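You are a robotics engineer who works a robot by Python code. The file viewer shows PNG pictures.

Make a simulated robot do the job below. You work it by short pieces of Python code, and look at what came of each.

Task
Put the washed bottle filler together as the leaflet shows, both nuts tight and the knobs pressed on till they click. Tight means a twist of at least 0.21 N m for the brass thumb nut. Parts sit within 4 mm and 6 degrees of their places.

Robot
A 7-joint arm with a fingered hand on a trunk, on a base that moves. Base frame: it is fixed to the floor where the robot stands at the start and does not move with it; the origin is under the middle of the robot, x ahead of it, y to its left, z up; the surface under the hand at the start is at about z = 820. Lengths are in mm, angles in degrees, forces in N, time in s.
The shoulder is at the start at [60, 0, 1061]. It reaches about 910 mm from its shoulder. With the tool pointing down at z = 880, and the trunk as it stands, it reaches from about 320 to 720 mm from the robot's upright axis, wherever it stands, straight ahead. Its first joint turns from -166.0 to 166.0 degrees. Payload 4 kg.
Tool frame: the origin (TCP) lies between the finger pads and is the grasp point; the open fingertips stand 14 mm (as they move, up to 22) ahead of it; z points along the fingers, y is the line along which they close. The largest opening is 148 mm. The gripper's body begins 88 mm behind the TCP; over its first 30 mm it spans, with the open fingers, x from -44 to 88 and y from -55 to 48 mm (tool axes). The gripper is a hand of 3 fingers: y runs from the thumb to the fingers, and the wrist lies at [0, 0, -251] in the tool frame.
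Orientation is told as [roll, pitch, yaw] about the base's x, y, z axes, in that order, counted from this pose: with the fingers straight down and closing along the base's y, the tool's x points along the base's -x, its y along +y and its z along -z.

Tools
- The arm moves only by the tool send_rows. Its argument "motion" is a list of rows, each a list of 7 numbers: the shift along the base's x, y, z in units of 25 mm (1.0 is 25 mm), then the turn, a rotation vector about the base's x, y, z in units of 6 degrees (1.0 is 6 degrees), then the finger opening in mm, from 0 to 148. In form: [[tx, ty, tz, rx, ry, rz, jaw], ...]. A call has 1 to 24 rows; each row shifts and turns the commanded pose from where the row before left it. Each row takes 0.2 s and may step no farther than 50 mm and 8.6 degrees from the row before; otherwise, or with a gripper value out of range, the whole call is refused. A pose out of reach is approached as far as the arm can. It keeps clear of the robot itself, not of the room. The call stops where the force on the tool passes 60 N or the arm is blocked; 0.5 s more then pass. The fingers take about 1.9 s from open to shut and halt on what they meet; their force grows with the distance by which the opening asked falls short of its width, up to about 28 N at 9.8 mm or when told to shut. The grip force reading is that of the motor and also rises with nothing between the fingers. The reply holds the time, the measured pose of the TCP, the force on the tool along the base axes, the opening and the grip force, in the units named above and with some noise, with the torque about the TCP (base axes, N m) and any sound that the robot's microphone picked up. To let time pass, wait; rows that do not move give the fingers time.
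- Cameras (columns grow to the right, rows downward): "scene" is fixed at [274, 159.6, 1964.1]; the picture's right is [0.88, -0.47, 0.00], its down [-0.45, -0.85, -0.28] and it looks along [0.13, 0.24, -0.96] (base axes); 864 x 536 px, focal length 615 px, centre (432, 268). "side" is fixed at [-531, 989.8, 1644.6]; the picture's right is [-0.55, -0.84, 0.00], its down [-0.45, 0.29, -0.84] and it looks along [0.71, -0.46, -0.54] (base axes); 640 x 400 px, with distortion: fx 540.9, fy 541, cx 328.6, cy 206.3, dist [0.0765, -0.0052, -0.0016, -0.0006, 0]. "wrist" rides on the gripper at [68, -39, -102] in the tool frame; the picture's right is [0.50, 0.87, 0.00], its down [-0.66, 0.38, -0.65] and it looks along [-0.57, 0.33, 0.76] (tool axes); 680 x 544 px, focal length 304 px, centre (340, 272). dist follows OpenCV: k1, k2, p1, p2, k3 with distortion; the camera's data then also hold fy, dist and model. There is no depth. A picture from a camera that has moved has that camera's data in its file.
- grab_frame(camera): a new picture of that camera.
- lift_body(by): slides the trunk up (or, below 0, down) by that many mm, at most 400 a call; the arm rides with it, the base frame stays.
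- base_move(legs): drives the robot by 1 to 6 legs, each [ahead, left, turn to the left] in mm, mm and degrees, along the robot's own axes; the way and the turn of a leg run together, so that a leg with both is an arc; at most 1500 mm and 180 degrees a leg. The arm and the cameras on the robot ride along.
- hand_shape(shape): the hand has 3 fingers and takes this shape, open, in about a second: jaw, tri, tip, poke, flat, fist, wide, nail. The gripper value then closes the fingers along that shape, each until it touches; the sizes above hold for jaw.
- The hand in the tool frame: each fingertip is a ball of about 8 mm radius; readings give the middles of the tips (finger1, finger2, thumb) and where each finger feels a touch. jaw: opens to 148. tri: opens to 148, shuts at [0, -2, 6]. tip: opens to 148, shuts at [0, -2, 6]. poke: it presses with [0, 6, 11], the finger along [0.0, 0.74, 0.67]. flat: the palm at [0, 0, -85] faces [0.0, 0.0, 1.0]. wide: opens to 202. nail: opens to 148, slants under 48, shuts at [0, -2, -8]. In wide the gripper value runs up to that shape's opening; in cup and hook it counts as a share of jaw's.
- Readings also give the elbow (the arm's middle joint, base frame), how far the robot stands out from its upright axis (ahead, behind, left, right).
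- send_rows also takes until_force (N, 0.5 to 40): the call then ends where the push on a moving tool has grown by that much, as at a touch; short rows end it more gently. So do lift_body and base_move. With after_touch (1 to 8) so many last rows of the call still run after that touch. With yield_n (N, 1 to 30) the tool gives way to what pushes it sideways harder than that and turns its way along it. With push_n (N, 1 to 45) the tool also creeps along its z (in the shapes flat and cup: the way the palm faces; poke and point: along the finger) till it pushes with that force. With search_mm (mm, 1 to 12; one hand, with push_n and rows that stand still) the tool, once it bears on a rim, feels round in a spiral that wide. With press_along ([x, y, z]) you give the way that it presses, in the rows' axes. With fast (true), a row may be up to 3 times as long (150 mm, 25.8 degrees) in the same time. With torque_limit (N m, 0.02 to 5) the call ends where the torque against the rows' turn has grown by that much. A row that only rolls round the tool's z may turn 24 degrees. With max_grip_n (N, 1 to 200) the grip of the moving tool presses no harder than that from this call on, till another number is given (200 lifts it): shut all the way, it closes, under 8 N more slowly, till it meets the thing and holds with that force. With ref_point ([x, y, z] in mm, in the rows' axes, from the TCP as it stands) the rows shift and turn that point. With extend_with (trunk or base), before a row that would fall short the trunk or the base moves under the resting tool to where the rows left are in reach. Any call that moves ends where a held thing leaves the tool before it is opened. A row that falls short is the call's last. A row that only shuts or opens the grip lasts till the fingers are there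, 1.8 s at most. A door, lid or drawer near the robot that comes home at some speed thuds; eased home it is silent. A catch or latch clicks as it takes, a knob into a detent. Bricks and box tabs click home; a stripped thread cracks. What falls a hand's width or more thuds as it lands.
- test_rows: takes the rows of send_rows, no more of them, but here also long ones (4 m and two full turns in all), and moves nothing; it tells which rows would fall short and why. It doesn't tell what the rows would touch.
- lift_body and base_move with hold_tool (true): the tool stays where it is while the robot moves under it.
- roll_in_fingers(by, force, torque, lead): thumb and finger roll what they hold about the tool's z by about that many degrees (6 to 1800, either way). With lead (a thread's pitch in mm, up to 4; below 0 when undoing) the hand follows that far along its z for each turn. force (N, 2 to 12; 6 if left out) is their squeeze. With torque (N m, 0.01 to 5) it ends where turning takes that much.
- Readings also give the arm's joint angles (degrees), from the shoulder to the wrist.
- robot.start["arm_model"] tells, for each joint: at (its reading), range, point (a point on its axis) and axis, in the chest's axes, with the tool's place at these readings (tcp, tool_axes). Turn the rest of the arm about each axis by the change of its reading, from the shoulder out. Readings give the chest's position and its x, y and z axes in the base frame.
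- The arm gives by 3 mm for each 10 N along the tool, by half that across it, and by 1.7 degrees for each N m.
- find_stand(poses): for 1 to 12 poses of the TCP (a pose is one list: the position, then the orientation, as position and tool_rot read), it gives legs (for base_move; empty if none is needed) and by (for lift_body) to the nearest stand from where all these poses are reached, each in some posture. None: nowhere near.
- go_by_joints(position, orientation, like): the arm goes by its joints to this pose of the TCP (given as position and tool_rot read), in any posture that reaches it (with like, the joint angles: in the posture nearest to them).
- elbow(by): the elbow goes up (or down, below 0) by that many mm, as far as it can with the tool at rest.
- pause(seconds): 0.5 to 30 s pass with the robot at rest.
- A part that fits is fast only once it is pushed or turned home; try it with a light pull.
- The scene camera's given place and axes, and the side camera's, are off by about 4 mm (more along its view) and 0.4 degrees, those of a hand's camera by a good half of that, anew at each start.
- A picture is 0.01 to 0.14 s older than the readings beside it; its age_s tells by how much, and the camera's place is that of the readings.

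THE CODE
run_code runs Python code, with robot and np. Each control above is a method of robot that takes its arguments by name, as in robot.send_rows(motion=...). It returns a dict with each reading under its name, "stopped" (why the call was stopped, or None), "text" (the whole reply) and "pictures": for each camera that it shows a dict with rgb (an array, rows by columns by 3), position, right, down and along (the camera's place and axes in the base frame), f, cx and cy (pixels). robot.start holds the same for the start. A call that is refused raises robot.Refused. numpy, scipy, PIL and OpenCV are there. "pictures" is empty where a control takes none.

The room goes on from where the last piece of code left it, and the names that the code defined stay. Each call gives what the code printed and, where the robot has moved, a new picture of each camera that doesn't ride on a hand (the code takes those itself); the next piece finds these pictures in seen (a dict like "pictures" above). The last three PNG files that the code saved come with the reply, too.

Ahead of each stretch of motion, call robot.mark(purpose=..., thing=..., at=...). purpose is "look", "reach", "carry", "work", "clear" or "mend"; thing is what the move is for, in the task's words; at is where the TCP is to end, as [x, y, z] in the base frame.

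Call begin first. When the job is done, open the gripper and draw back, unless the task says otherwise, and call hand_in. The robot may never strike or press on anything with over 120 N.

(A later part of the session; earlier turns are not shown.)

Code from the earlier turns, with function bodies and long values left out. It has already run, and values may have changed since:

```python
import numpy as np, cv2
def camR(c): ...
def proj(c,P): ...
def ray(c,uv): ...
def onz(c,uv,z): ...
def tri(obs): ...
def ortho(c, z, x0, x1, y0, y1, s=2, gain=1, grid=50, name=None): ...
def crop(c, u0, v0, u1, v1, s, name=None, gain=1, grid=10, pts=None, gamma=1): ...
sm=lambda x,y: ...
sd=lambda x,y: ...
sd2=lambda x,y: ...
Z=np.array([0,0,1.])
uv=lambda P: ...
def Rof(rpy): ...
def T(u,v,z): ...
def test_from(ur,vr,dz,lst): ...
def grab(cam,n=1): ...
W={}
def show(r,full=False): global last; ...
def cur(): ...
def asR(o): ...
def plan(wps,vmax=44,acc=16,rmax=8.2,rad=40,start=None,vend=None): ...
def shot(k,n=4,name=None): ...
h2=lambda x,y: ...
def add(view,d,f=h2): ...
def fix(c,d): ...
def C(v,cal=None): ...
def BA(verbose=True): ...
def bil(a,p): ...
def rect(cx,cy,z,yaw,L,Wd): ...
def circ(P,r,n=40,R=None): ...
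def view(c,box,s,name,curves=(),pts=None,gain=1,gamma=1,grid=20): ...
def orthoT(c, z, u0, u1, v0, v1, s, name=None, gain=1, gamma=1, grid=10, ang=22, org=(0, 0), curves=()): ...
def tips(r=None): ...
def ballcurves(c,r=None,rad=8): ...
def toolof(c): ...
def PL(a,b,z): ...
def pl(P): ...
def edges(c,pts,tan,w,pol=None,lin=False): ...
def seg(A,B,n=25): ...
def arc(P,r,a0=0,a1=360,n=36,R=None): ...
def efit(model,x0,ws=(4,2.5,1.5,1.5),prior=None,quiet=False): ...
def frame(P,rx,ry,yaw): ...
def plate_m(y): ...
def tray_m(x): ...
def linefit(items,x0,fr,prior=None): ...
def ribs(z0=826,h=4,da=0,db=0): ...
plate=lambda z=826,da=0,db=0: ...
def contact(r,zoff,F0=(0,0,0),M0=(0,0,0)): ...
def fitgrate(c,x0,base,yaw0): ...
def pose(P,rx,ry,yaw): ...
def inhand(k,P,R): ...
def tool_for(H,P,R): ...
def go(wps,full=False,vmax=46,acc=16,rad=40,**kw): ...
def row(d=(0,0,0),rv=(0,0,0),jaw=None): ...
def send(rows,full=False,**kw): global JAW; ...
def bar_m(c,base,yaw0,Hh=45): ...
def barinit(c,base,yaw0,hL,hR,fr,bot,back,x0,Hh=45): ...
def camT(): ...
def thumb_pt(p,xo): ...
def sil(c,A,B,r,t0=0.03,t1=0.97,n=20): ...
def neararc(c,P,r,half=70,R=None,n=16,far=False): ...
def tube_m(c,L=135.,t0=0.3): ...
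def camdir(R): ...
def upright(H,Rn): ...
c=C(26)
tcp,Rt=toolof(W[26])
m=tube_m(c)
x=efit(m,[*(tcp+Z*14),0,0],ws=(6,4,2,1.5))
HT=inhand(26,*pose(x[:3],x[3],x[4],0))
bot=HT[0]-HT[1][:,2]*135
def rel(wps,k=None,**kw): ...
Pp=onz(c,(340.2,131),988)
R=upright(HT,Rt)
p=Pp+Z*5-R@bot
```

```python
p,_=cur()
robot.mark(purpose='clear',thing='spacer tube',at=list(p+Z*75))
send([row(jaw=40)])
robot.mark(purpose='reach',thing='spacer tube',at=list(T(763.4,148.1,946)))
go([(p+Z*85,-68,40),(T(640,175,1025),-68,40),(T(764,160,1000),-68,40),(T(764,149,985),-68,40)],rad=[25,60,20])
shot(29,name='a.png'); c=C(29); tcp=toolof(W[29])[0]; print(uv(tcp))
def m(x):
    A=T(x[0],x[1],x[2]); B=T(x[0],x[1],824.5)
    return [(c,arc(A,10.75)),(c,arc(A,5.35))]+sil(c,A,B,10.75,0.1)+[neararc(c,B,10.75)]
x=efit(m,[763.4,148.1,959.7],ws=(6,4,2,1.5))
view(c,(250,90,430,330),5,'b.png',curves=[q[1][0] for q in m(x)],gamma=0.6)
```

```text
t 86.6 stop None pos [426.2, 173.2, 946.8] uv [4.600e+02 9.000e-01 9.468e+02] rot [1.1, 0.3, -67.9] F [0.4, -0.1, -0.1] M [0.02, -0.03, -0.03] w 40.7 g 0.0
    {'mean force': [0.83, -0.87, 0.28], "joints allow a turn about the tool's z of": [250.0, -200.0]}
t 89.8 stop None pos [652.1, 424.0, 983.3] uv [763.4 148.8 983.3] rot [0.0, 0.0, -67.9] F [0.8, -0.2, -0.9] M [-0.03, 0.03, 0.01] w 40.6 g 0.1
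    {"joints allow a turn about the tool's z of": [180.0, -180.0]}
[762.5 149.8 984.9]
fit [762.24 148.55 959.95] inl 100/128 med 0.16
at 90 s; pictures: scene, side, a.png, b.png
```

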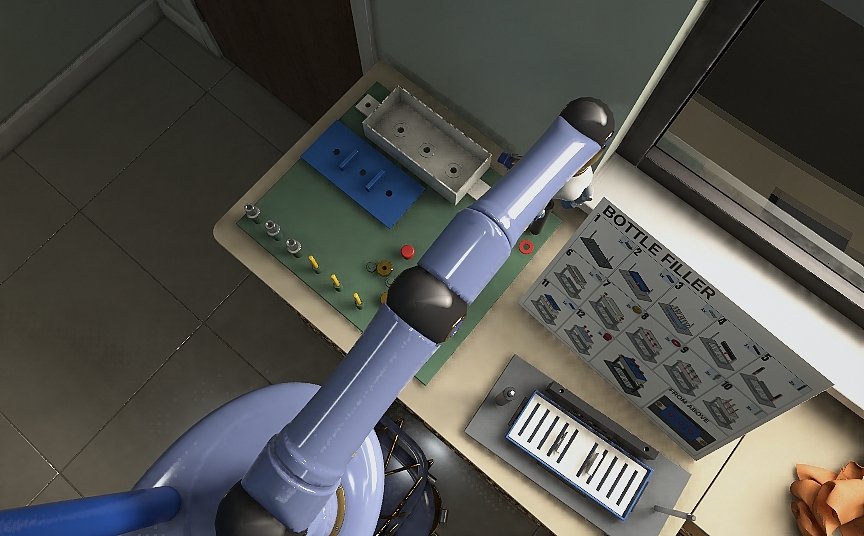

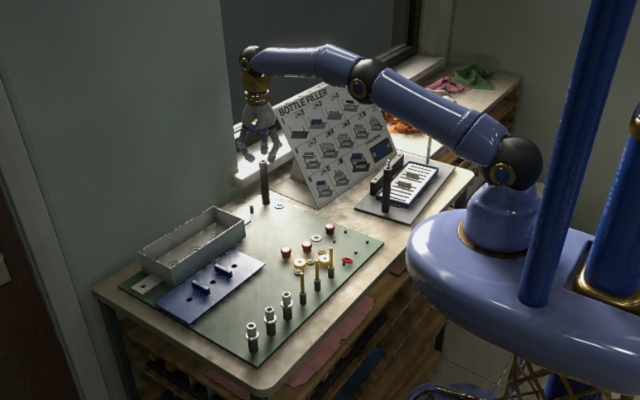

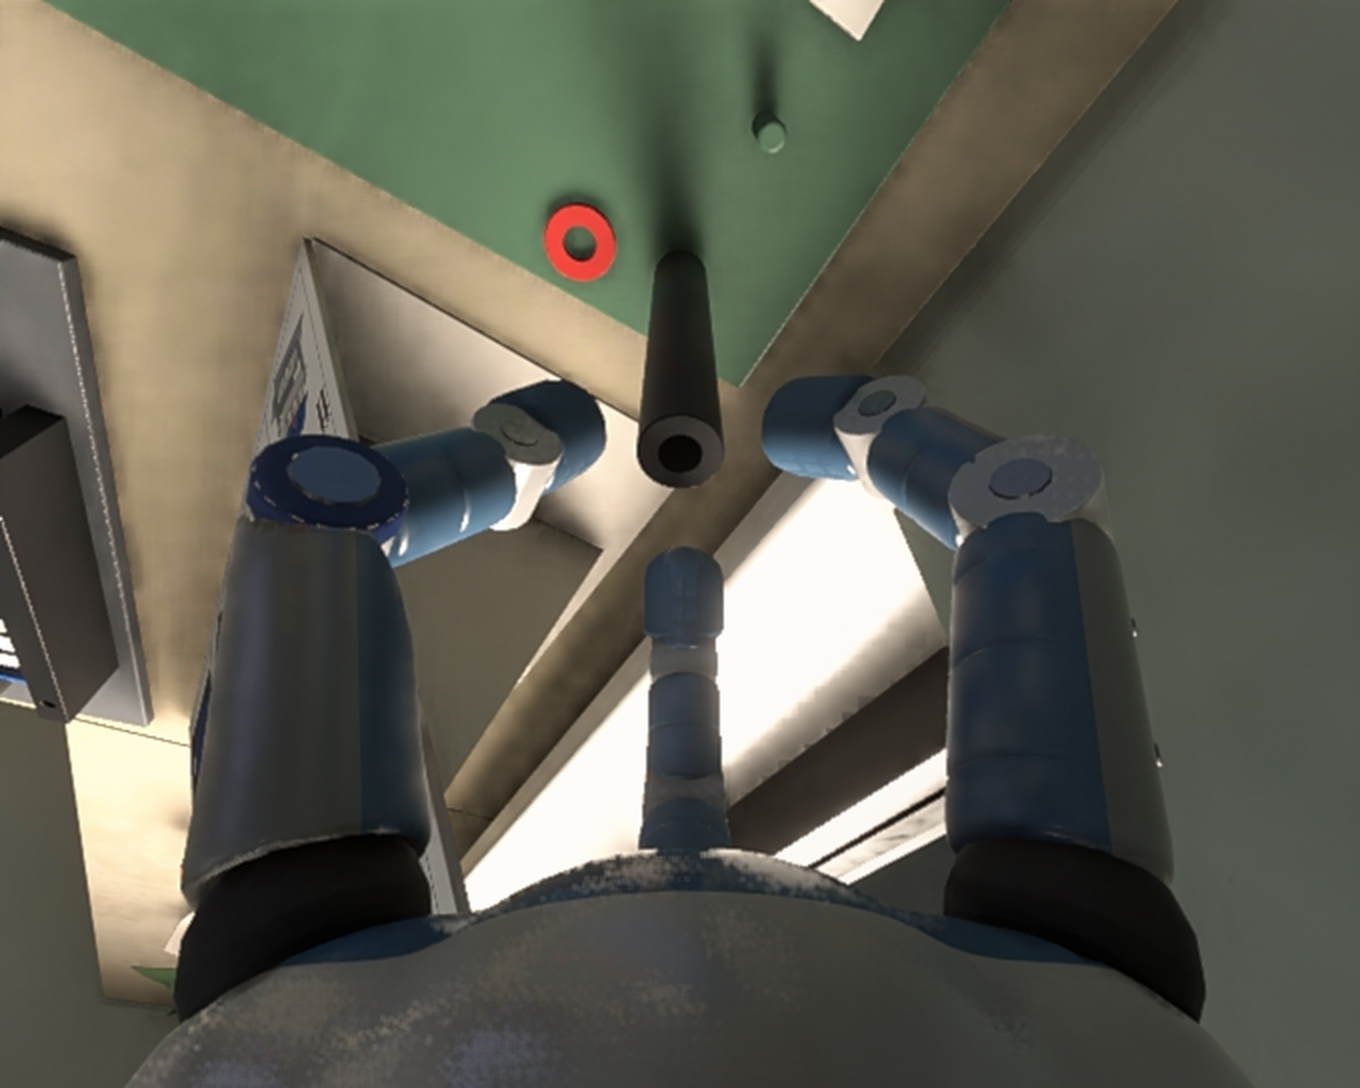

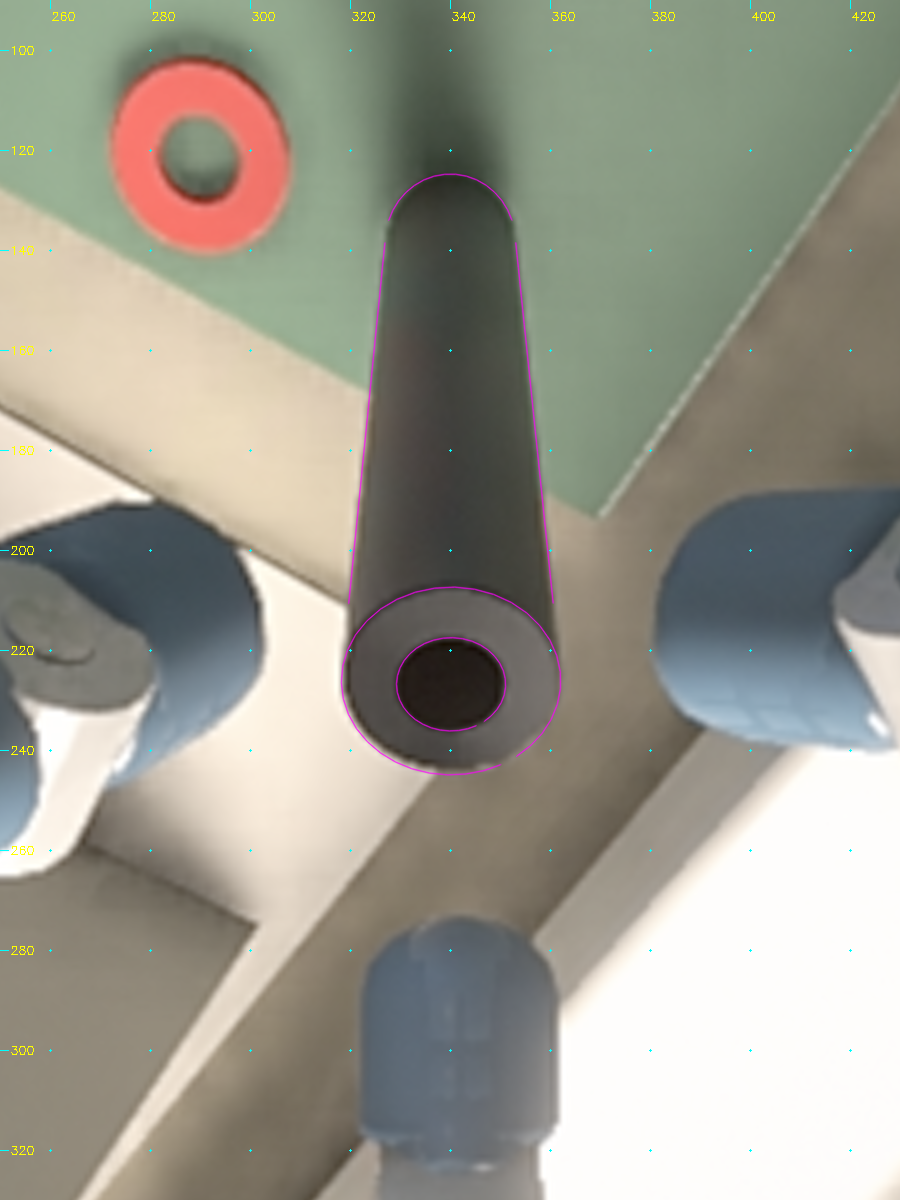

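```python
AX=np.array([-0.9,0.9,0])
R=Rof([0,0,-68]); p=T(x[0],x[1],946)-R@AX
rel([(p+Z*20,-68,38),(p,-68,36)],29,vmax=18,acc=9,rad=5)
r=send([row(jaw=4),row()],max_grip_n=14)
if r['grasp_force']>8:
    robot.mark(purpose='carry',thing='spacer tube',at=list(PL(0,-160,948)))
    p,_=cur(); R=Rof([0,0,-68])
    pe=PL(1,-160,988+20+121)-camdir(R)*9
    go([(p+Z*50,None),(T(670,170,1075),None),(T(550,60,1140),None),(pe,R)],rad=[14,50,80],acc=11)
    shot(30,name='a.png')
    c=C(30); tcp,Rt=toolof(W[30]); m=tube_m(c); x=efit(m,[*(tcp+Z*14),0,0],ws=(6,4,2,1.5))
    HT=inhand(30,*pose(x[:3],x[3],x[4],0)); bot=HT[0]-HT[1][:,2]*135; print(HT[0].round(2),bot.round(2),pl(tcp+Rt@bot))
    view(c,(310,70,375,180),13,'b.png',curves=[q[1][0] for q in m(x)]+[circ(PL(0,-160,988),3),circ(PL(0,-160,826.5),4)],grid=5)
```

```text
t 91.0 stop None pos [650.8, 424.0, 945.1] uv [762.2 149.3 945.1] rot [0.1, 0.0, -67.9] F [-0.3, -0.7, -0.5] M [0.03, 0.02, -0.02] w 36.8 g 0.0
    {"joints allow a turn about the tool's z of": [180.0, -180.0]}
t 92.5 stop None pos [650.9, 424.1, 944.6] uv [762.4 149.4 944.6] rot [0.0, 0.0, -67.9] F [-0.6, 0.2, -0.6] M [-0.02, 0.02, -0.02] w 18.5 g 9.3
    {'mean force': [0.29, -0.19, -0.03], 'touch': [[10.5, 8.9, 4.7], [-9.3, 7.3, 4.9], [0.3, -9.4, 5.0]], "joints allow a turn about the tool's z of": [180.0, -180.0]}
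t 97.0 stop None pos [578.5, -119.1, 1129.9] uv [ 491.8 -327.1 1129.9] rot [0.1, 0.0, -67.9] F [-0.2, 0.5, 0.5] M [-0.01, 0.0, -0.01] w 18.6 g 9.5
    {'touch': [[11.2, 7.7, 5.0], [-9.1, 7.9, 5.2], [0.8, -7.9, 4.8]], "joints allow a turn about the tool's z of": [240.0, -120.0]}
fit [ 5.81360e+02 -1.17640e+02  1.14413e+03 -7.40000e-01  1.61000e+00] inl 119/128 med 0.17
[ -0.34   4.69 -12.97] [ -0.55   0.61 121.97] [   3.21 -167.46 1009.19]
at 97 s; pictures: scene, side, a.png, b.png
```

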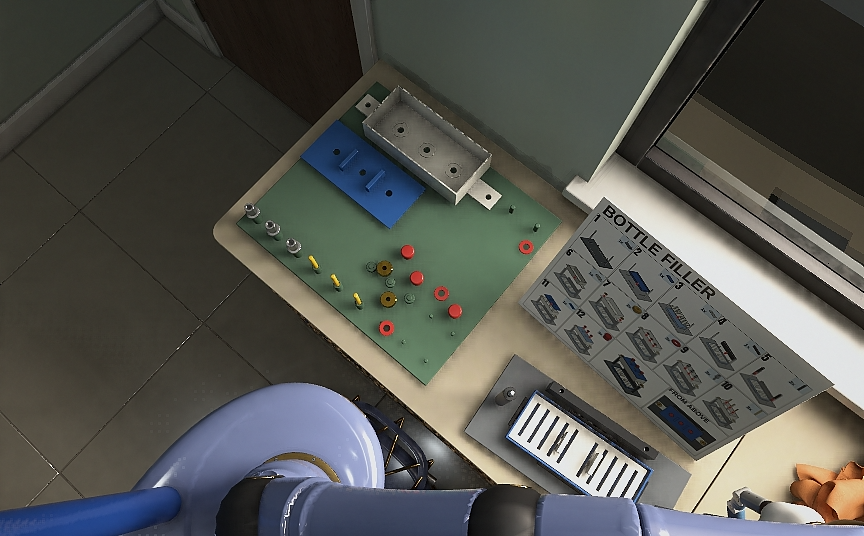

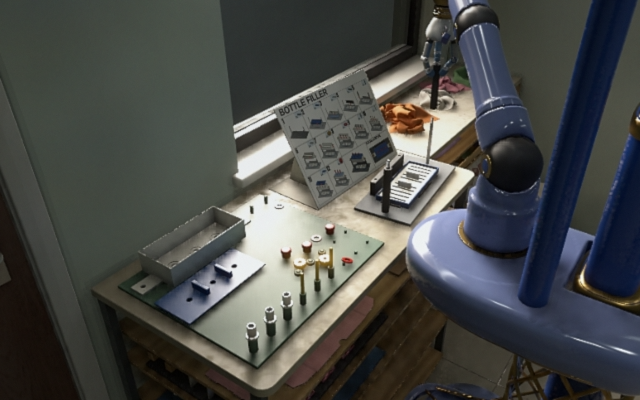

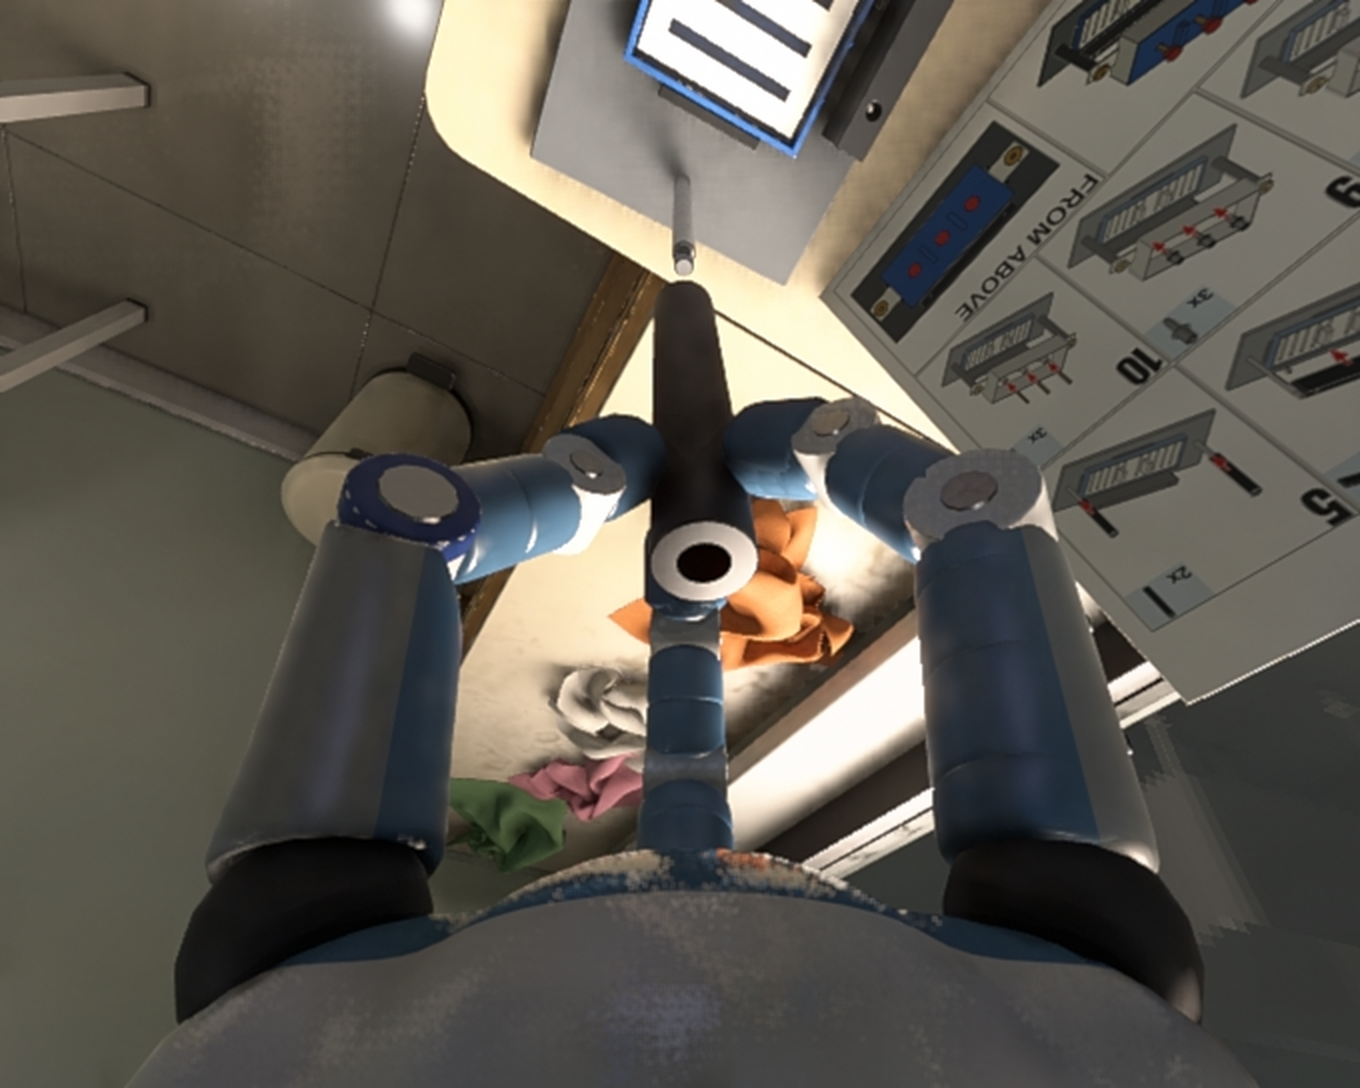

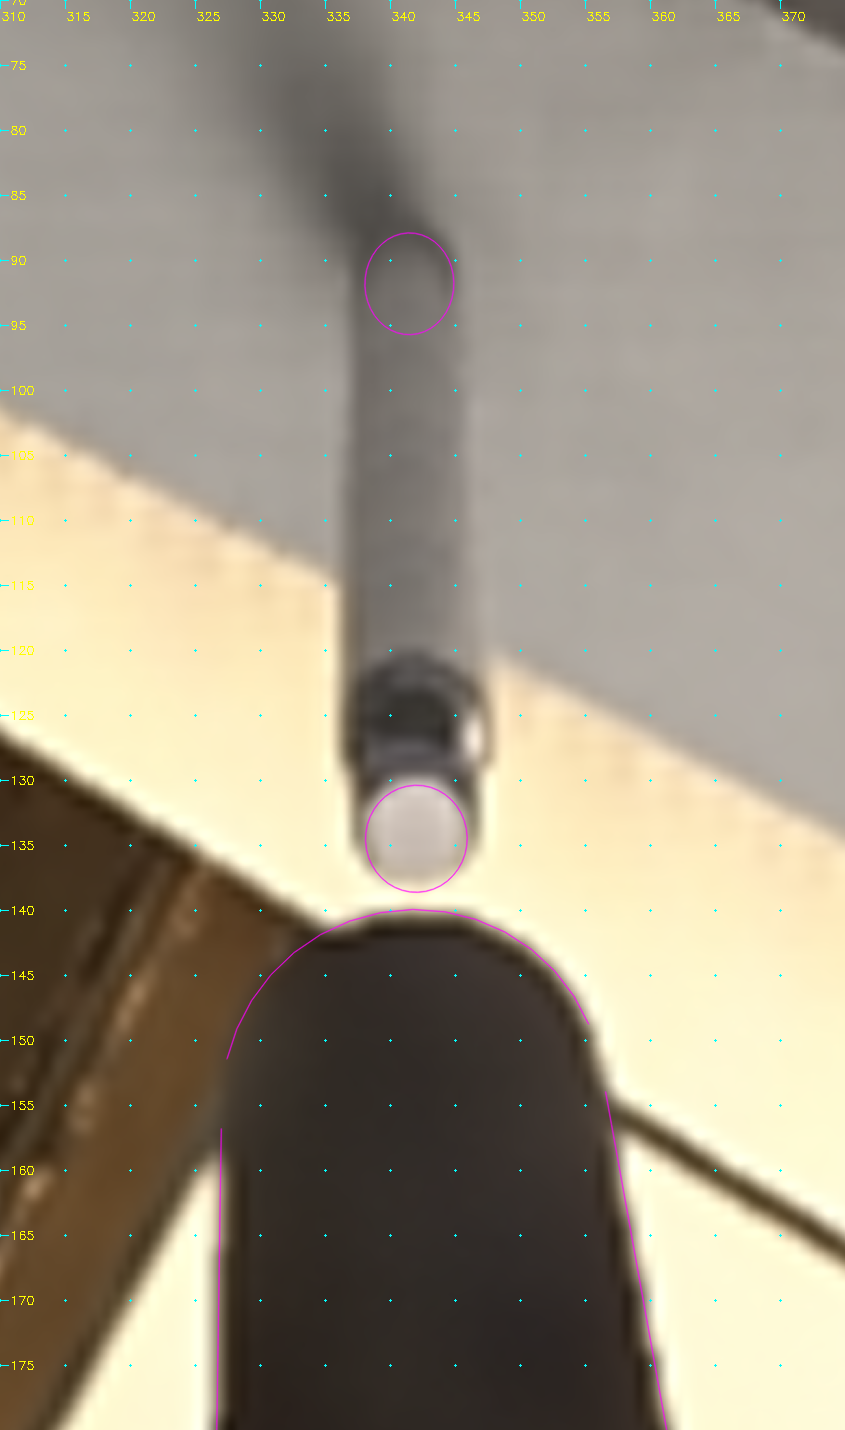

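```python
Pp=onz(c,(341.9,134.3),988); print(pl(Pp))
R=upright(HT,Rt); p=Pp+Z*5-R@bot
rel([(p+Z*5,R),(p,R)],30,vmax=10,acc=7,rad=3)
r=send([row(-Z*3)]*2+[row(-Z*2)]*3+[row(-Z*4)]*3,until_force=2.5)
if not r['stopped']:
    shot(31); c=C(31); tcp,Rt=toolof(W[31]); x=efit(tube_m(c),[*(tcp+Z*13),0,0],ws=(6,4,2,1.5)); print(pl(x[:3]),x[3:])
    if x[2]-tcp[2]<16:
        r=send([row(-Z*d) for d in (6,10,14,16,16,16,16,16,12,8,5)])
        r=send([row(-Z*2.5)]*7,until_force=3)
shot(32,name='a.png');
```

```text
[-1.7000e-01 -1.5987e+02  9.8800e+02]
t 98.3 stop None pos [569.7, -115.1, 1114.7] uv [ 485.1 -320.1 1114.7] rot [1.5, -0.1, -68.0] F [0.1, 1.0, -0.4] M [0.0, 0.01, 0.0] w 18.1 g 9.9
    {'touch': [[11.2, 7.7, 5.5], [-9.1, 7.3, 5.1], [1.3, -8.0, 4.9]], "joints allow a turn about the tool's z of": [240.0, -120.0]}
t 100.4 stop None pos [570.7, -115.6, 1089.9] uv [ 485.8 -321.  1089.9] rot [1.4, -0.1, -67.9] F [0.3, -0.1, -0.2] M [0.01, 0.02, -0.01] w 17.5 g 10.0
    {'touch': [[11.3, 6.7, 4.9], [-9.5, 7.5, 4.9], [0.9, -7.9, 5.6]], "joints allow a turn about the tool's z of": [240.0, -130.0]}
fit [ 5.71190e+02 -1.15900e+02  1.10315e+03  7.90000e-01 -7.60000e-01] inl 116/128 med 0.15
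[-9.00000e-01 -1.61460e+02  1.10315e+03] [ 0.7942914  -0.76034913]
t 103.0 stop None pos [569.9, -116.0, 954.5] uv [ 484.9 -321.   954.5] rot [1.4, -0.1, -67.9] F [-0.2, -0.6, -0.4] M [-0.01, 0.01, 0.03] w 17.3 g 9.7
    {'touch': [[11.1, 8.1, 4.8], [-9.1, 6.7, 4.5], [1.3, -7.0, 5.4]], "joints allow a turn about the tool's z of": [250.0, -140.0]}
t 104.9 stop None pos [570.5, -115.5, 937.9] uv [ 485.7 -320.8  937.9] rot [1.4, -0.1, -68.0] F [-0.1, 0.5, -0.7] M [-0.04, 0.0, 0.01] w 17.4 g 9.3
    {'touch': [[10.6, 8.5, 5.2], [-9.1, 7.1, 4.6], [1.3, -7.1, 4.6]], "joints allow a turn about the tool's z of": [250.0, -140.0]}
at 105 s; pictures: scene, side, a.png
```

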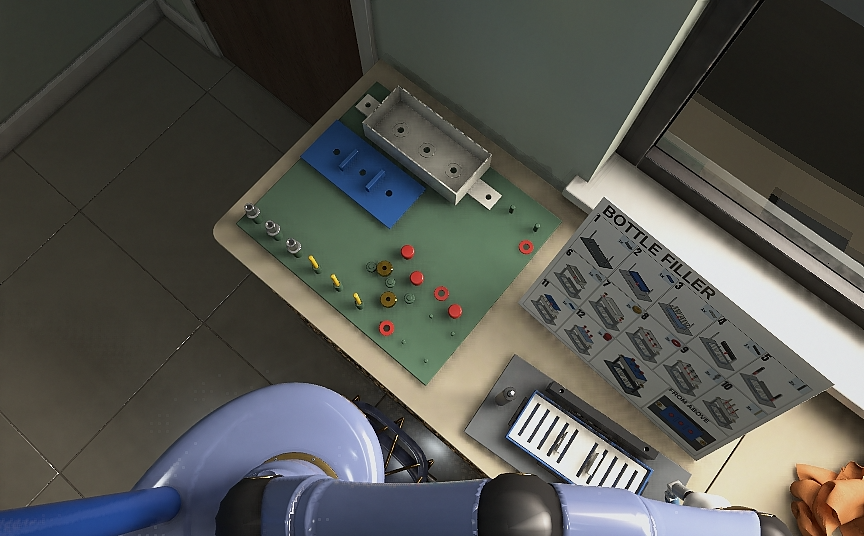

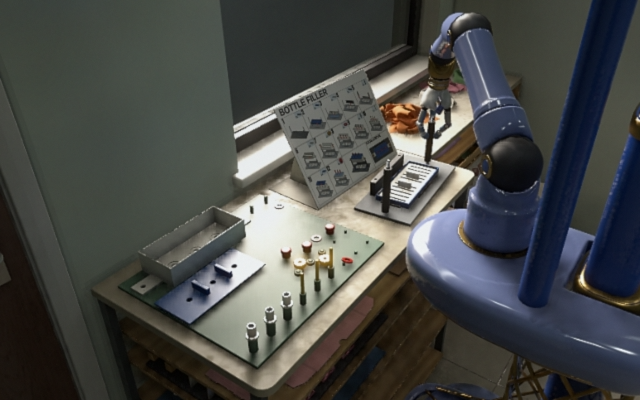

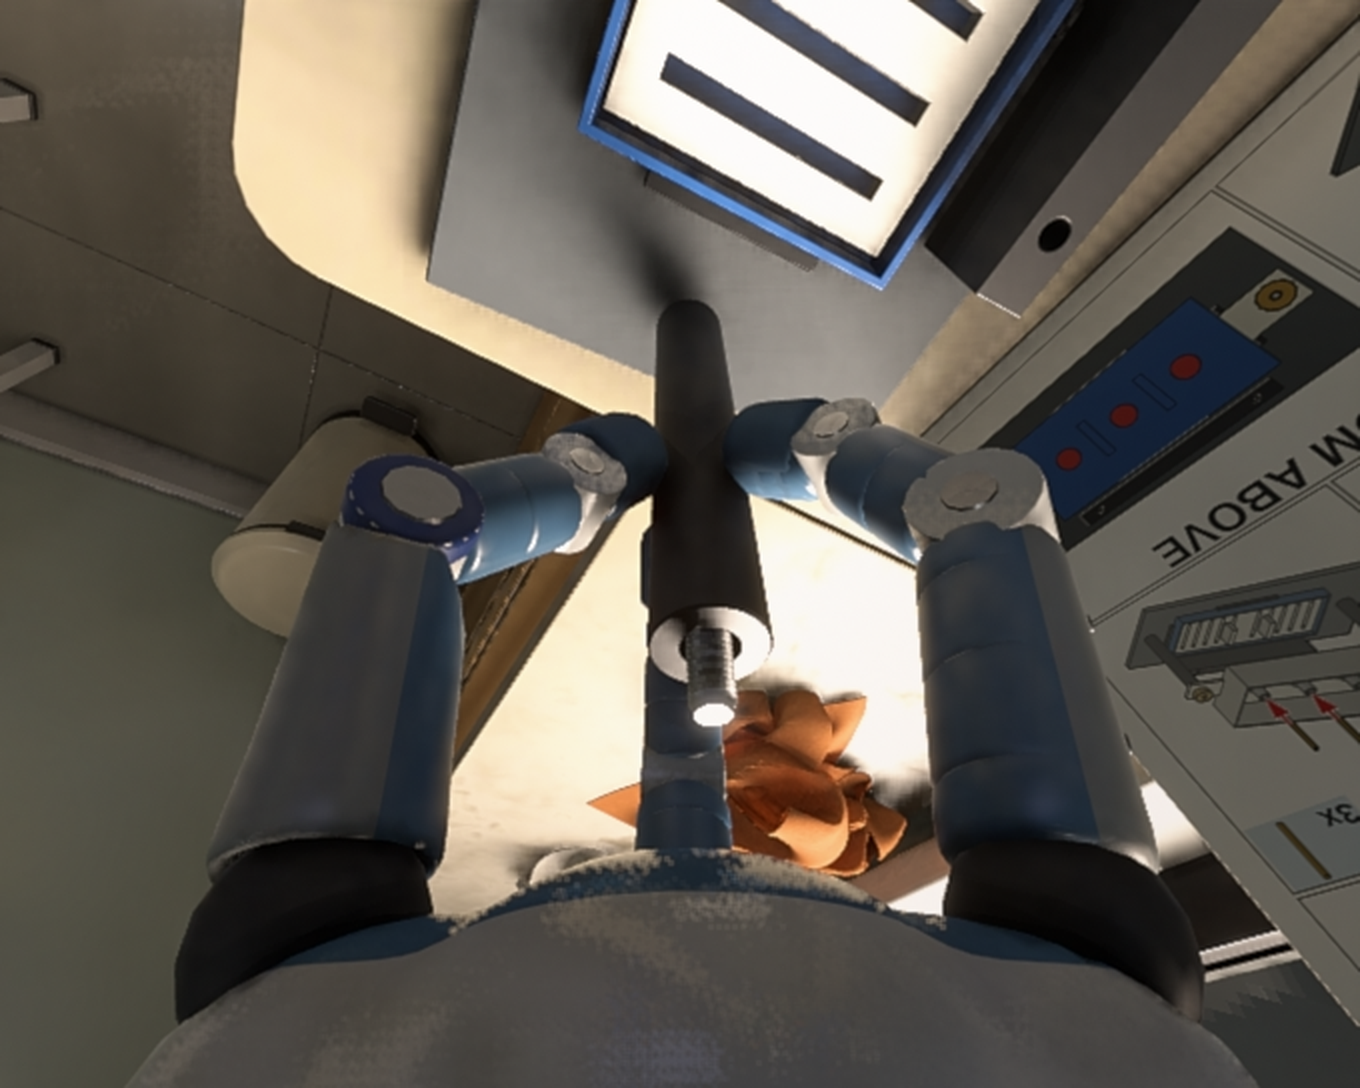

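```python
for k,g in ((28,14),(32,28)):
    c=C(k); tcp,Rt=toolof(W[k]); m=tube_m(c)
    pp={28:h2(689,566),32:h2(711,647)}[k]; pt={28:h2(694,664),32:h2(713,713)}[k]
    P0=onz(c,pp,tcp[2]+g)
    x=efit(m,[*P0,0,0],ws=(6,4,2,1.5)); print(k,pl(tcp),pl(x[:3]),'post',[pl(onz(c,pt,z)) for z in (984,988)])
view(c,(280,120,420,380),5,'a.png',curves=[q[1][0] for q in m(x)]+[circ(PL(0,-160,988),3),circ(PL(0,-160,826.5),10.75)],gamma=0.7)
view(C(grab('side',8)),(365,100,465,225),11,'b.png',curves=[circ(PL(0,s*160,z),10.75) for s in (1,-1) for z in (826.5,961.5)],gamma=0.7)
```

```text
fit [4.2849e+02 1.7019e+02 9.6362e+02 9.0000e-02 2.3000e-01] inl 73/128 med 0.25
28 [5.0000e-01 1.5972e+02 9.4841e+02] [  1.84 158.22 963.62] post [array([  3.73, 155.09, 984.  ]), array([  1.37, 159.67, 988.  ])]
fit [ 5.7325e+02 -1.1550e+02  9.7150e+02  4.4000e-01  3.5000e-01] inl 85/128 med 0.23
32 [  -3.43 -161.02  937.27] [   1.13 -162.05  971.5 ] post [array([   1.06, -162.74,  984.  ]), array([  -1.95, -157.35,  988.  ])]
at 105 s; pictures: a.png, b.png
```

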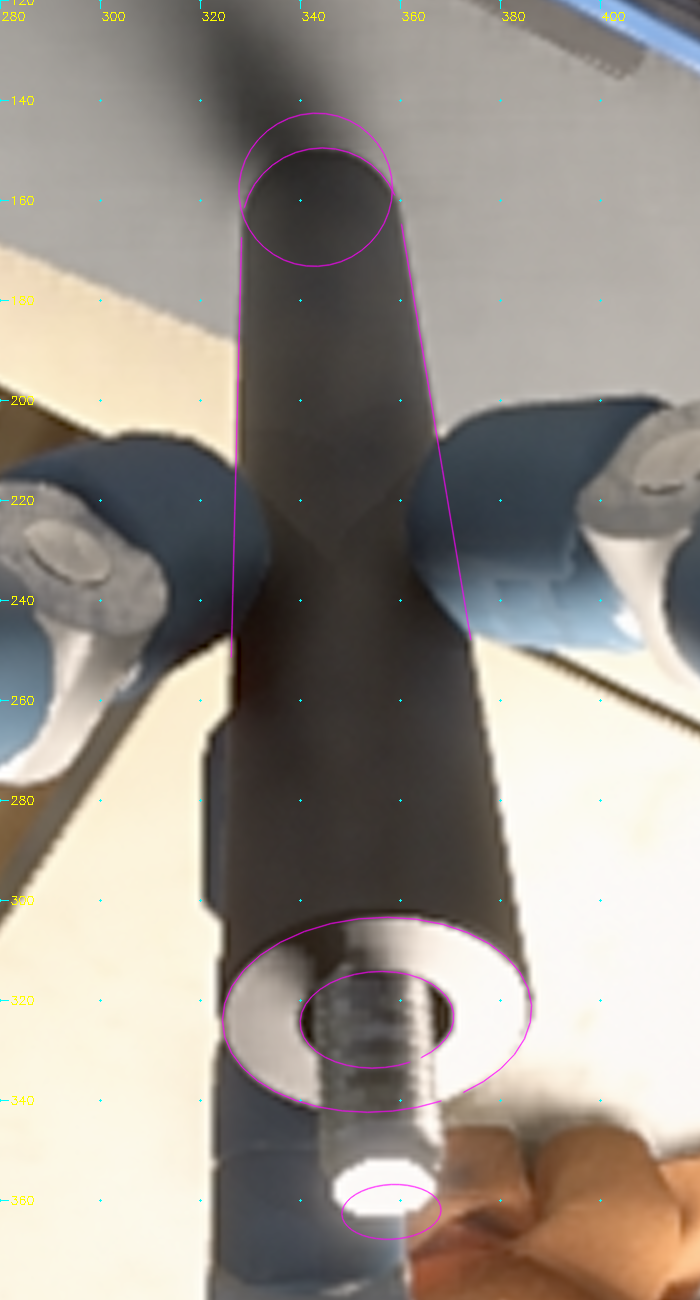

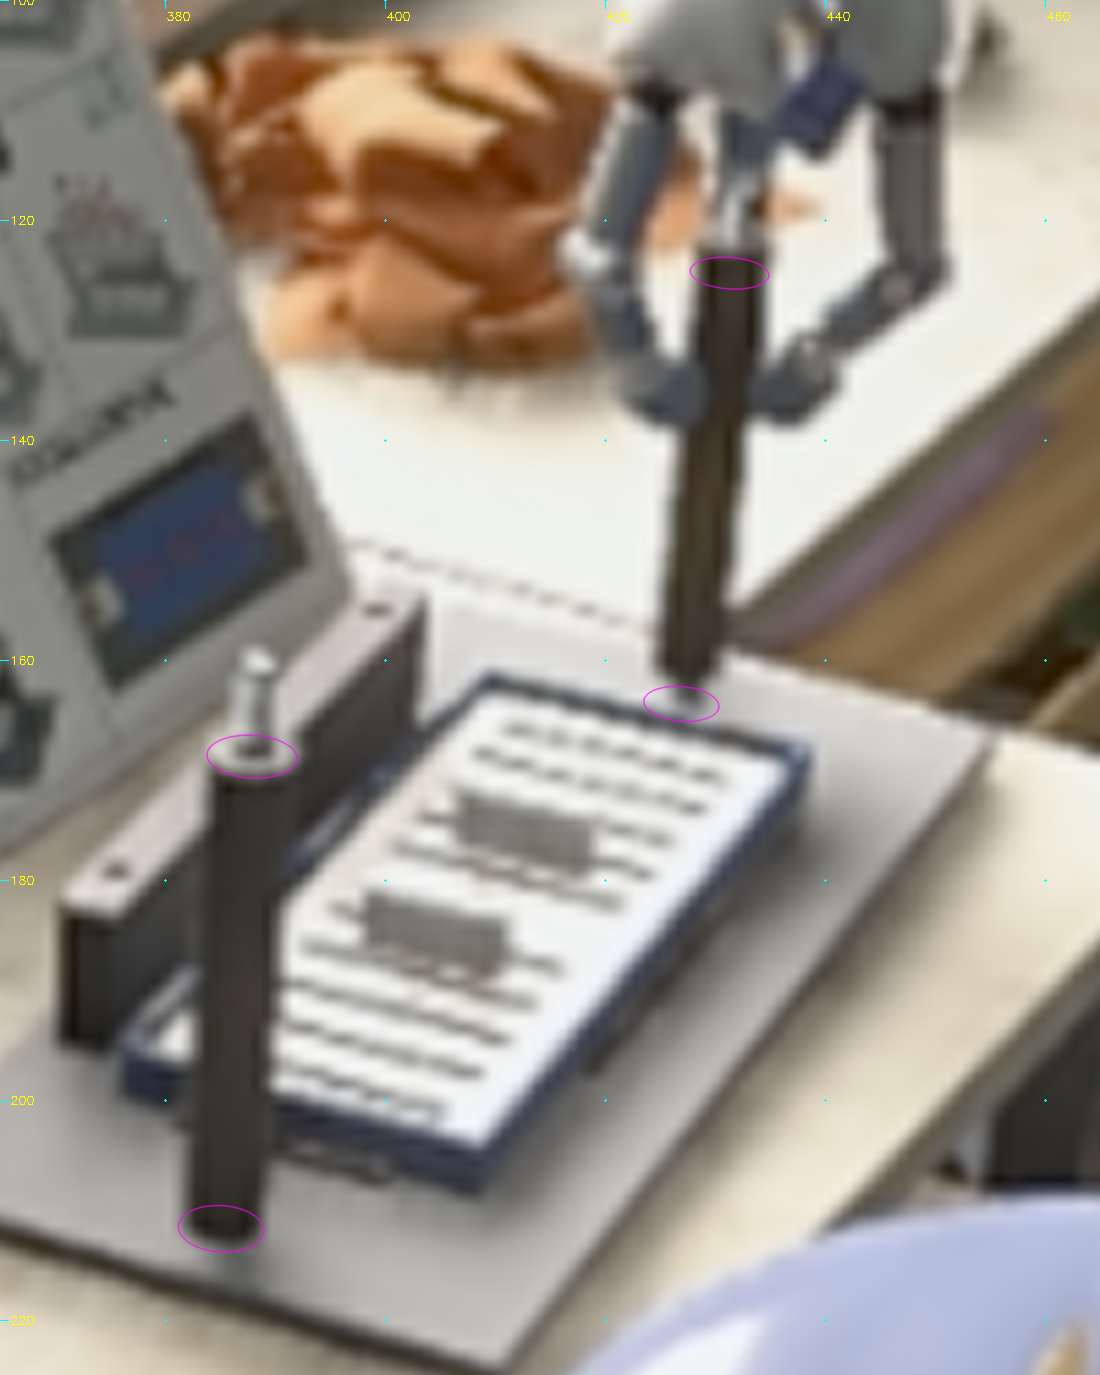

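```python
r=send([row(-Z*2.5)]*7,until_force=3)
shot(33); c=C(33); tcp,Rt=toolof(W[33]); m=tube_m(c)
x=efit(m,[*onz(c,h2(711,647),tcp[2]+34),0,0],ws=(6,4,2,1.5)); print(pl(tcp),pl(x[:3]))
view(c,(280,120,420,400),5,'a.png',curves=[q[1][0] for q in m(x)]+[circ(PL(0,-160,988),3),circ(PL(0,-160,826.5),10.75)],gamma=0.7)
```

```text
t 106.6 stop stopped in row 6: the force on the tool changed by as much as was asked; the commanded pose now lies on the row's line, as far along as the tool got pos [569.5, -116.5, 926.8] uv [ 484.4 -321.4  926.8] rot [1.5, -0.1, -67.8] F [0.6, -0.6, 1.4] M [-0.03, -0.05, 0.0] w 17.7 g 12.0
    {'touch': [[10.5, 8.4, 4.7], [-8.7, 6.9, 4.7], [0.9, -6.9, 5.1]], "joints allow a turn about the tool's z of": [250.0, -140.0], 'stopped in row 6': "the force on the tool changed by as much as was asked; the commanded pose now lies on the row's line, as far along as the tool got"}
fit [ 5.7340e+02 -1.1560e+02  9.6153e+02  6.3000e-01  1.2000e-01] inl 82/128 med 0.24
[  -3.27 -160.8   927.47] [   1.21 -162.2   961.53]
at 107 s; pictures: scene, side, a.png
```

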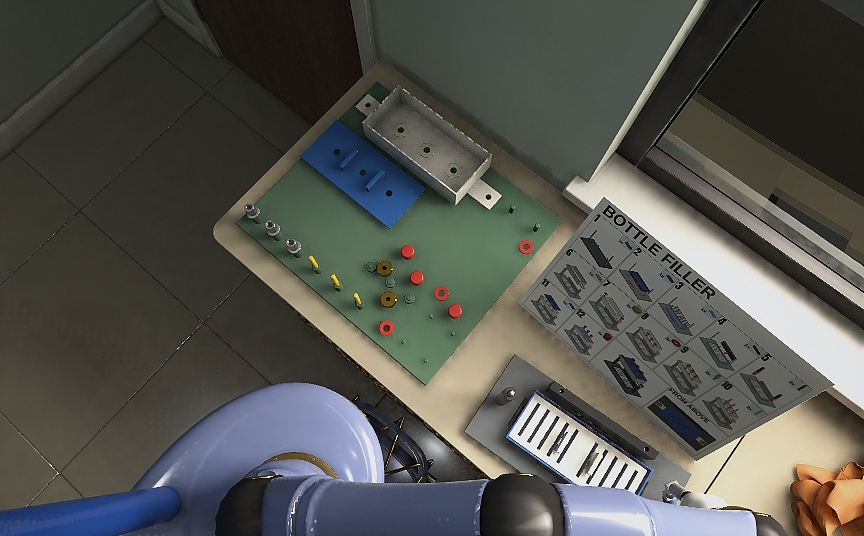

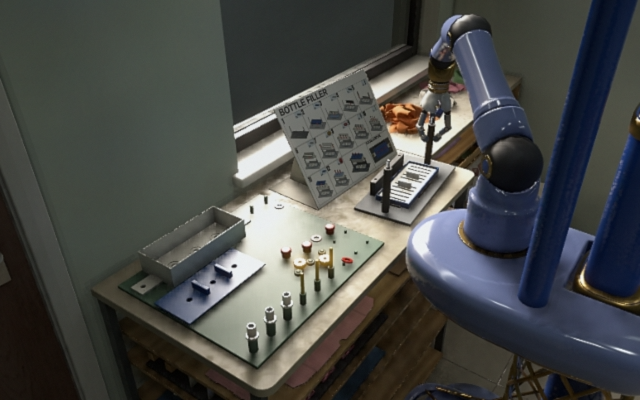

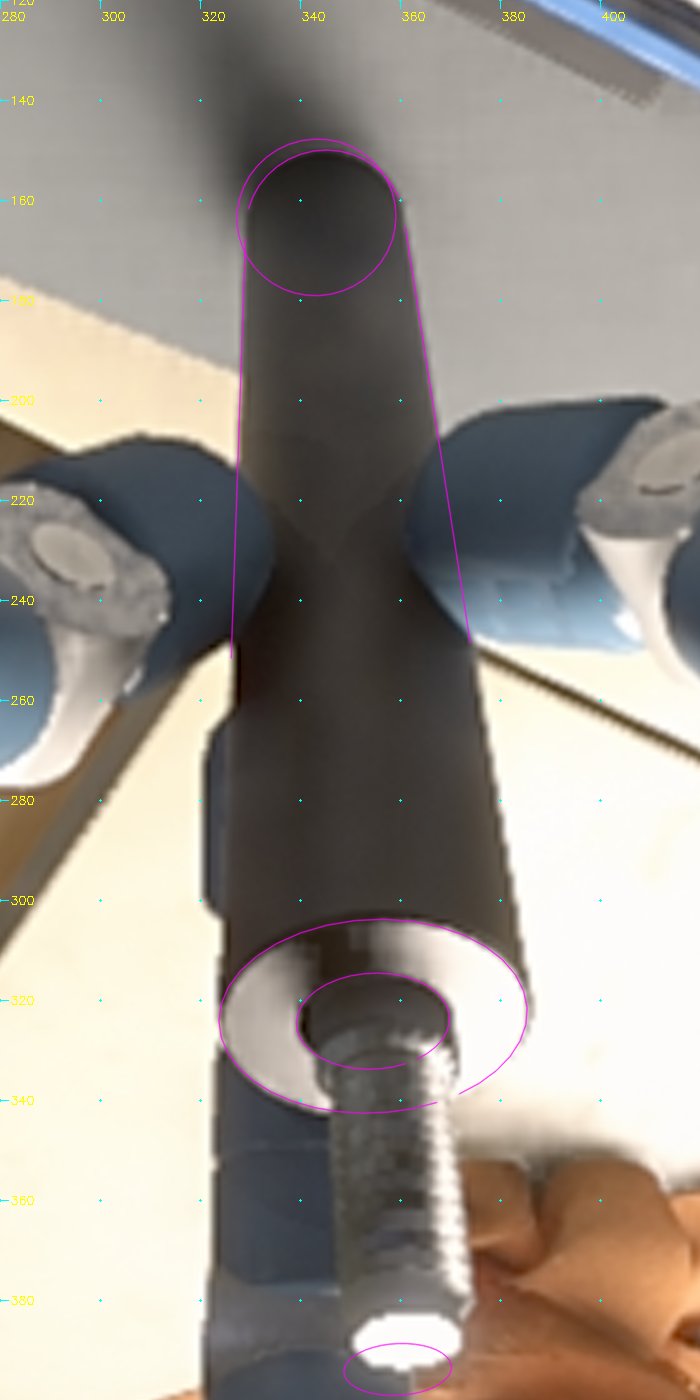

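```python
p,_=cur()
robot.mark(purpose='clear',thing='spacer tube',at=list(p+Z*100))
send([row(jaw=42)])
robot.mark(purpose='reach',thing='tank',at=list(T(776,422,868)))
go([(p+Z*112,-68,46),(T(560,0,1040),-68,110),(T(660,192,1010),-68,148)],rad=[25,80])
r=robot.hand_shape(shape='wide'); show(r,True); JAW=r['grip_width']
x_,y_,h=r['robot x, y, heading']; d=T(64,380,0)[:2]-[x_,y_]; hh=np.radians(h); print(d@[np.cos(hh),np.sin(hh)])
r=robot.base_move(legs=[[float(d[0]*np.cos(hh)+d[1]*np.sin(hh)),float(-d[0]*np.sin(hh)+d[1]*np.cos(hh)),0]]); show(r,True)
shot(34,name='a.png');
```

```text
t 108.0 stop None pos [569.6, -116.5, 926.5] uv [ 484.5 -321.4  926.5] rot [1.5, -0.1, -67.8] F [0.5, 0.9, 0.3] M [0.01, 0.01, 0.02] w 43.0 g 0.1
    {'mean force': [0.14, 0.34, 0.55], "joints allow a turn about the tool's z of": [250.0, -140.0]}
t 111.9 stop None pos [539.9, 424.5, 1012.7] uv [ 659.6  191.3 1012.7] rot [0.2, 0.1, -68.3] F [0.5, -0.8, 0.4] M [0.01, 0.03, -0.03] w 142.0 g 0.0
    {"joints allow a turn about the tool's z of": [200.0, -210.0]}
t: 112.8
position: [540.0, 424.3, 1012.8]
tool_rot: [0.3, 0.1, -68.3]
ft_force: [-0.1, -0.2, 0.7]
torque: [-0.01, 0.0, 0.01]
grip_width: 201.7
grasp_force: 0.0
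shape: wide
fingertips: [[94.0, 55.2, -10.9], [-95.0, 55.2, -10.9], [0.0, -109.2, -13.0]]
joint angles: [-8.4, 39.4, -6.1, 79.2, 4.5, 61.3, 1.7]
elbow: [264.0, 301.9, 1384.7]
trunk travel left (down, up): [-583.0, 7.0]
robot x, y, heading: [-4.8, 161.3, 21.8]
stands out: [670.0, 338.0, 341.0, 324.0]
chest position: [-4.1, 159.4, 1147.2]
chest axes: [[0.9281, 0.3723, -0.0001], [-0.3723, 0.9281, -0.0001], [0.0001, 0.0001, 1.0]]
7.228262647089068
t: 115.0
position: [462.7, 637.1, 1011.4]
tool_rot: [0.3, 0.1, -68.5]
ft_force: [-0.8, 0.1, 0.3]
torque: [-0.01, -0.01, 0.01]
grip_width: 201.7
grasp_force: 0.0
shape: wide
fingertips: [[95.4, 54.9, -12.9], [-96.0, 55.0, -11.6], [0.0, -109.2, -13.0]]
joint angles: [-8.4, 39.5, -6.1, 79.0, 4.5, 61.4, 1.7]
elbow: [186.6, 515.4, 1383.4]
trunk travel left (down, up): [-582.0, 8.0]
robot x, y, heading: [-82.6, 370.6, 21.8]
stands out: [671.0, 334.0, 341.0, 313.0]
chest position: [-80.9, 371.9, 1146.7]
chest axes: [[0.9292, 0.3696, -0.0002], [-0.3696, 0.9292, -0.0003], [0.0, 0.0004, 1.0]]
at 115 s; pictures: scene, side, a.png
```

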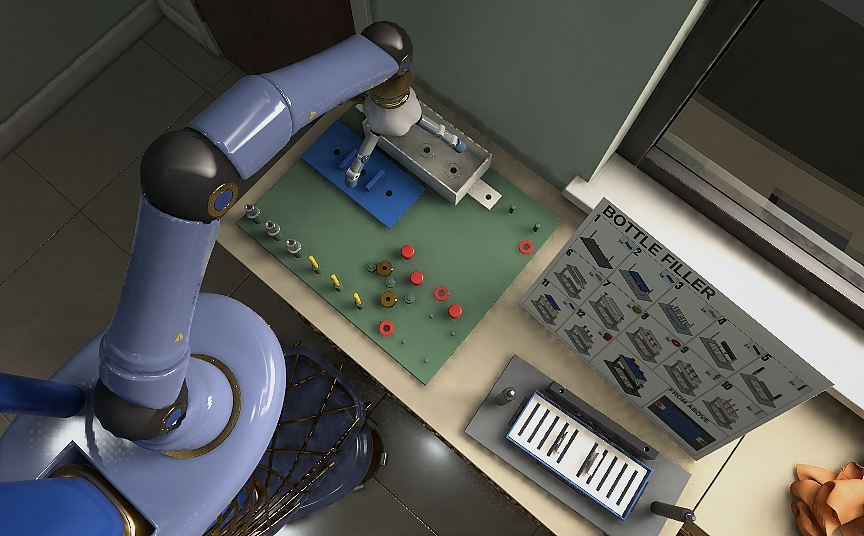

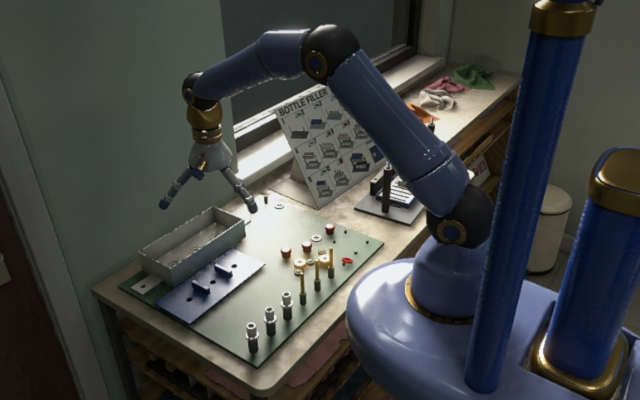

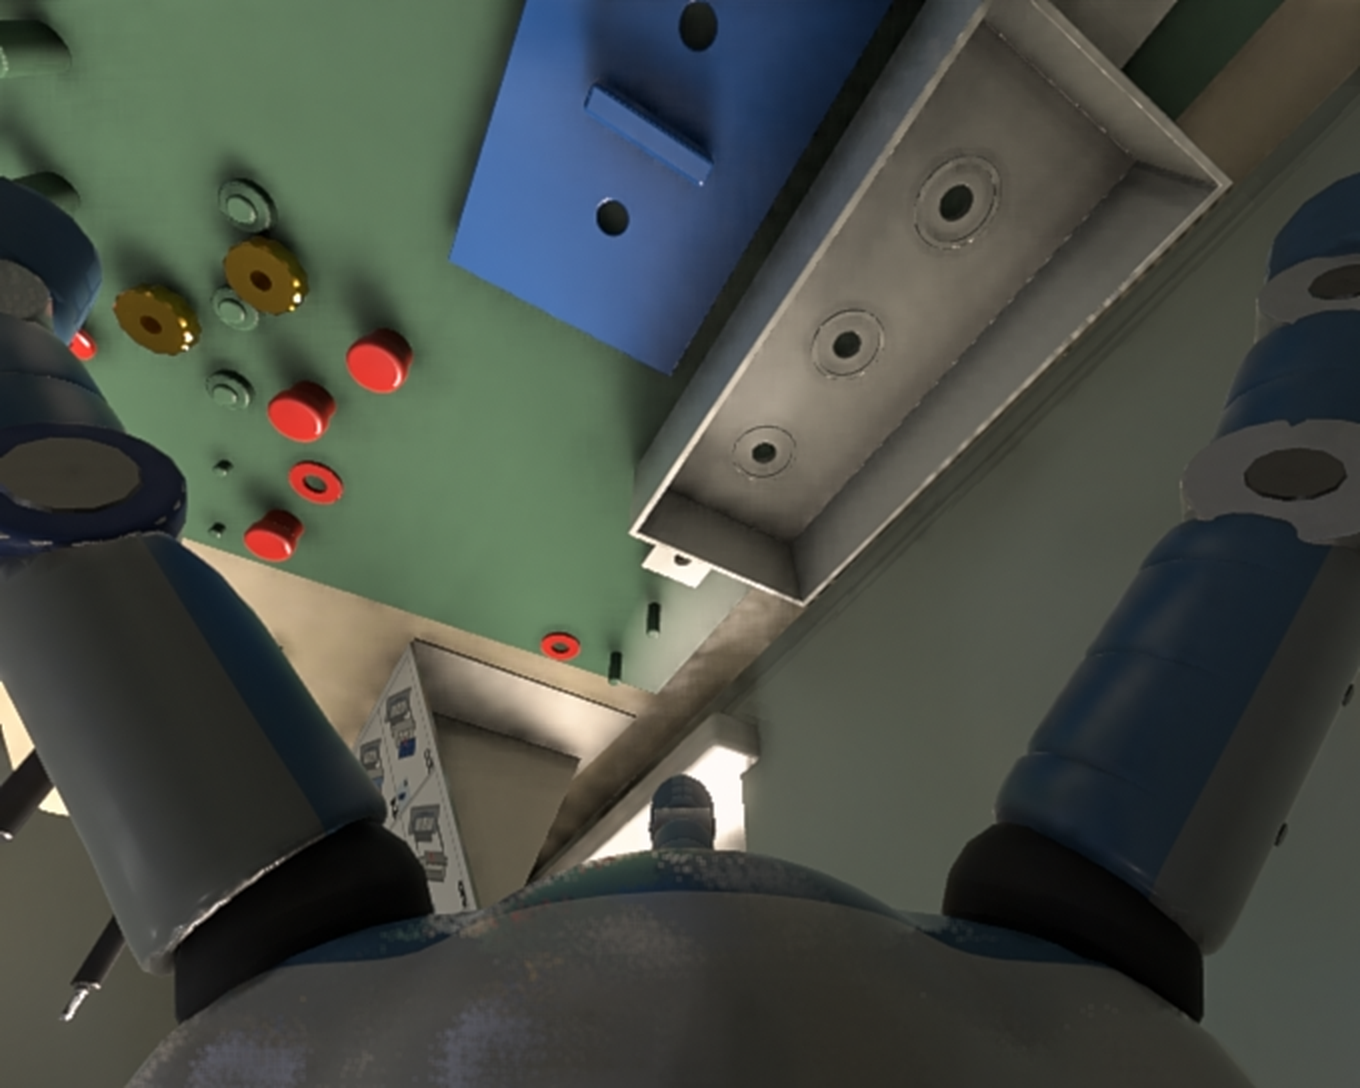

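```python
c=C(34); tcp,Rt=toolof(W[34]); print(uv(tcp))
for n,p in {'FR':(630,535),'BR':(805,605),'BL':(1233,184)}.items(): print(n,uv(onz(c,h2(*p),878)))
for p in [(956,202),(847,344),(764,452)]: print([uv(onz(c,h2(*p),z)) for z in (828,830)])
orthoT(c,879,690,820,290,560,5.5,'a.png')
orthoT(c,829,690,820,290,560,5.5,'b.png')
orthoT(C(23),829,715,800,235,320,12,'c.png',grid=5)
```

```text
[ 666.2  415.3 1011.7]
FR [701.3 300.4 878. ]
BR [809.4 302.5 878. ]
BL [811.1 540.  878. ]
[array([755.6, 491. , 828. ]), array([754.7, 491. , 830. ])]
[array([755.3, 420.8, 828. ]), array([754.4, 421.2, 830. ])]
[array([755. , 350.7, 828. ]), array([754.1, 351.6, 830. ])]
at 115 s; pictures: a.png, b.png, c.png
```

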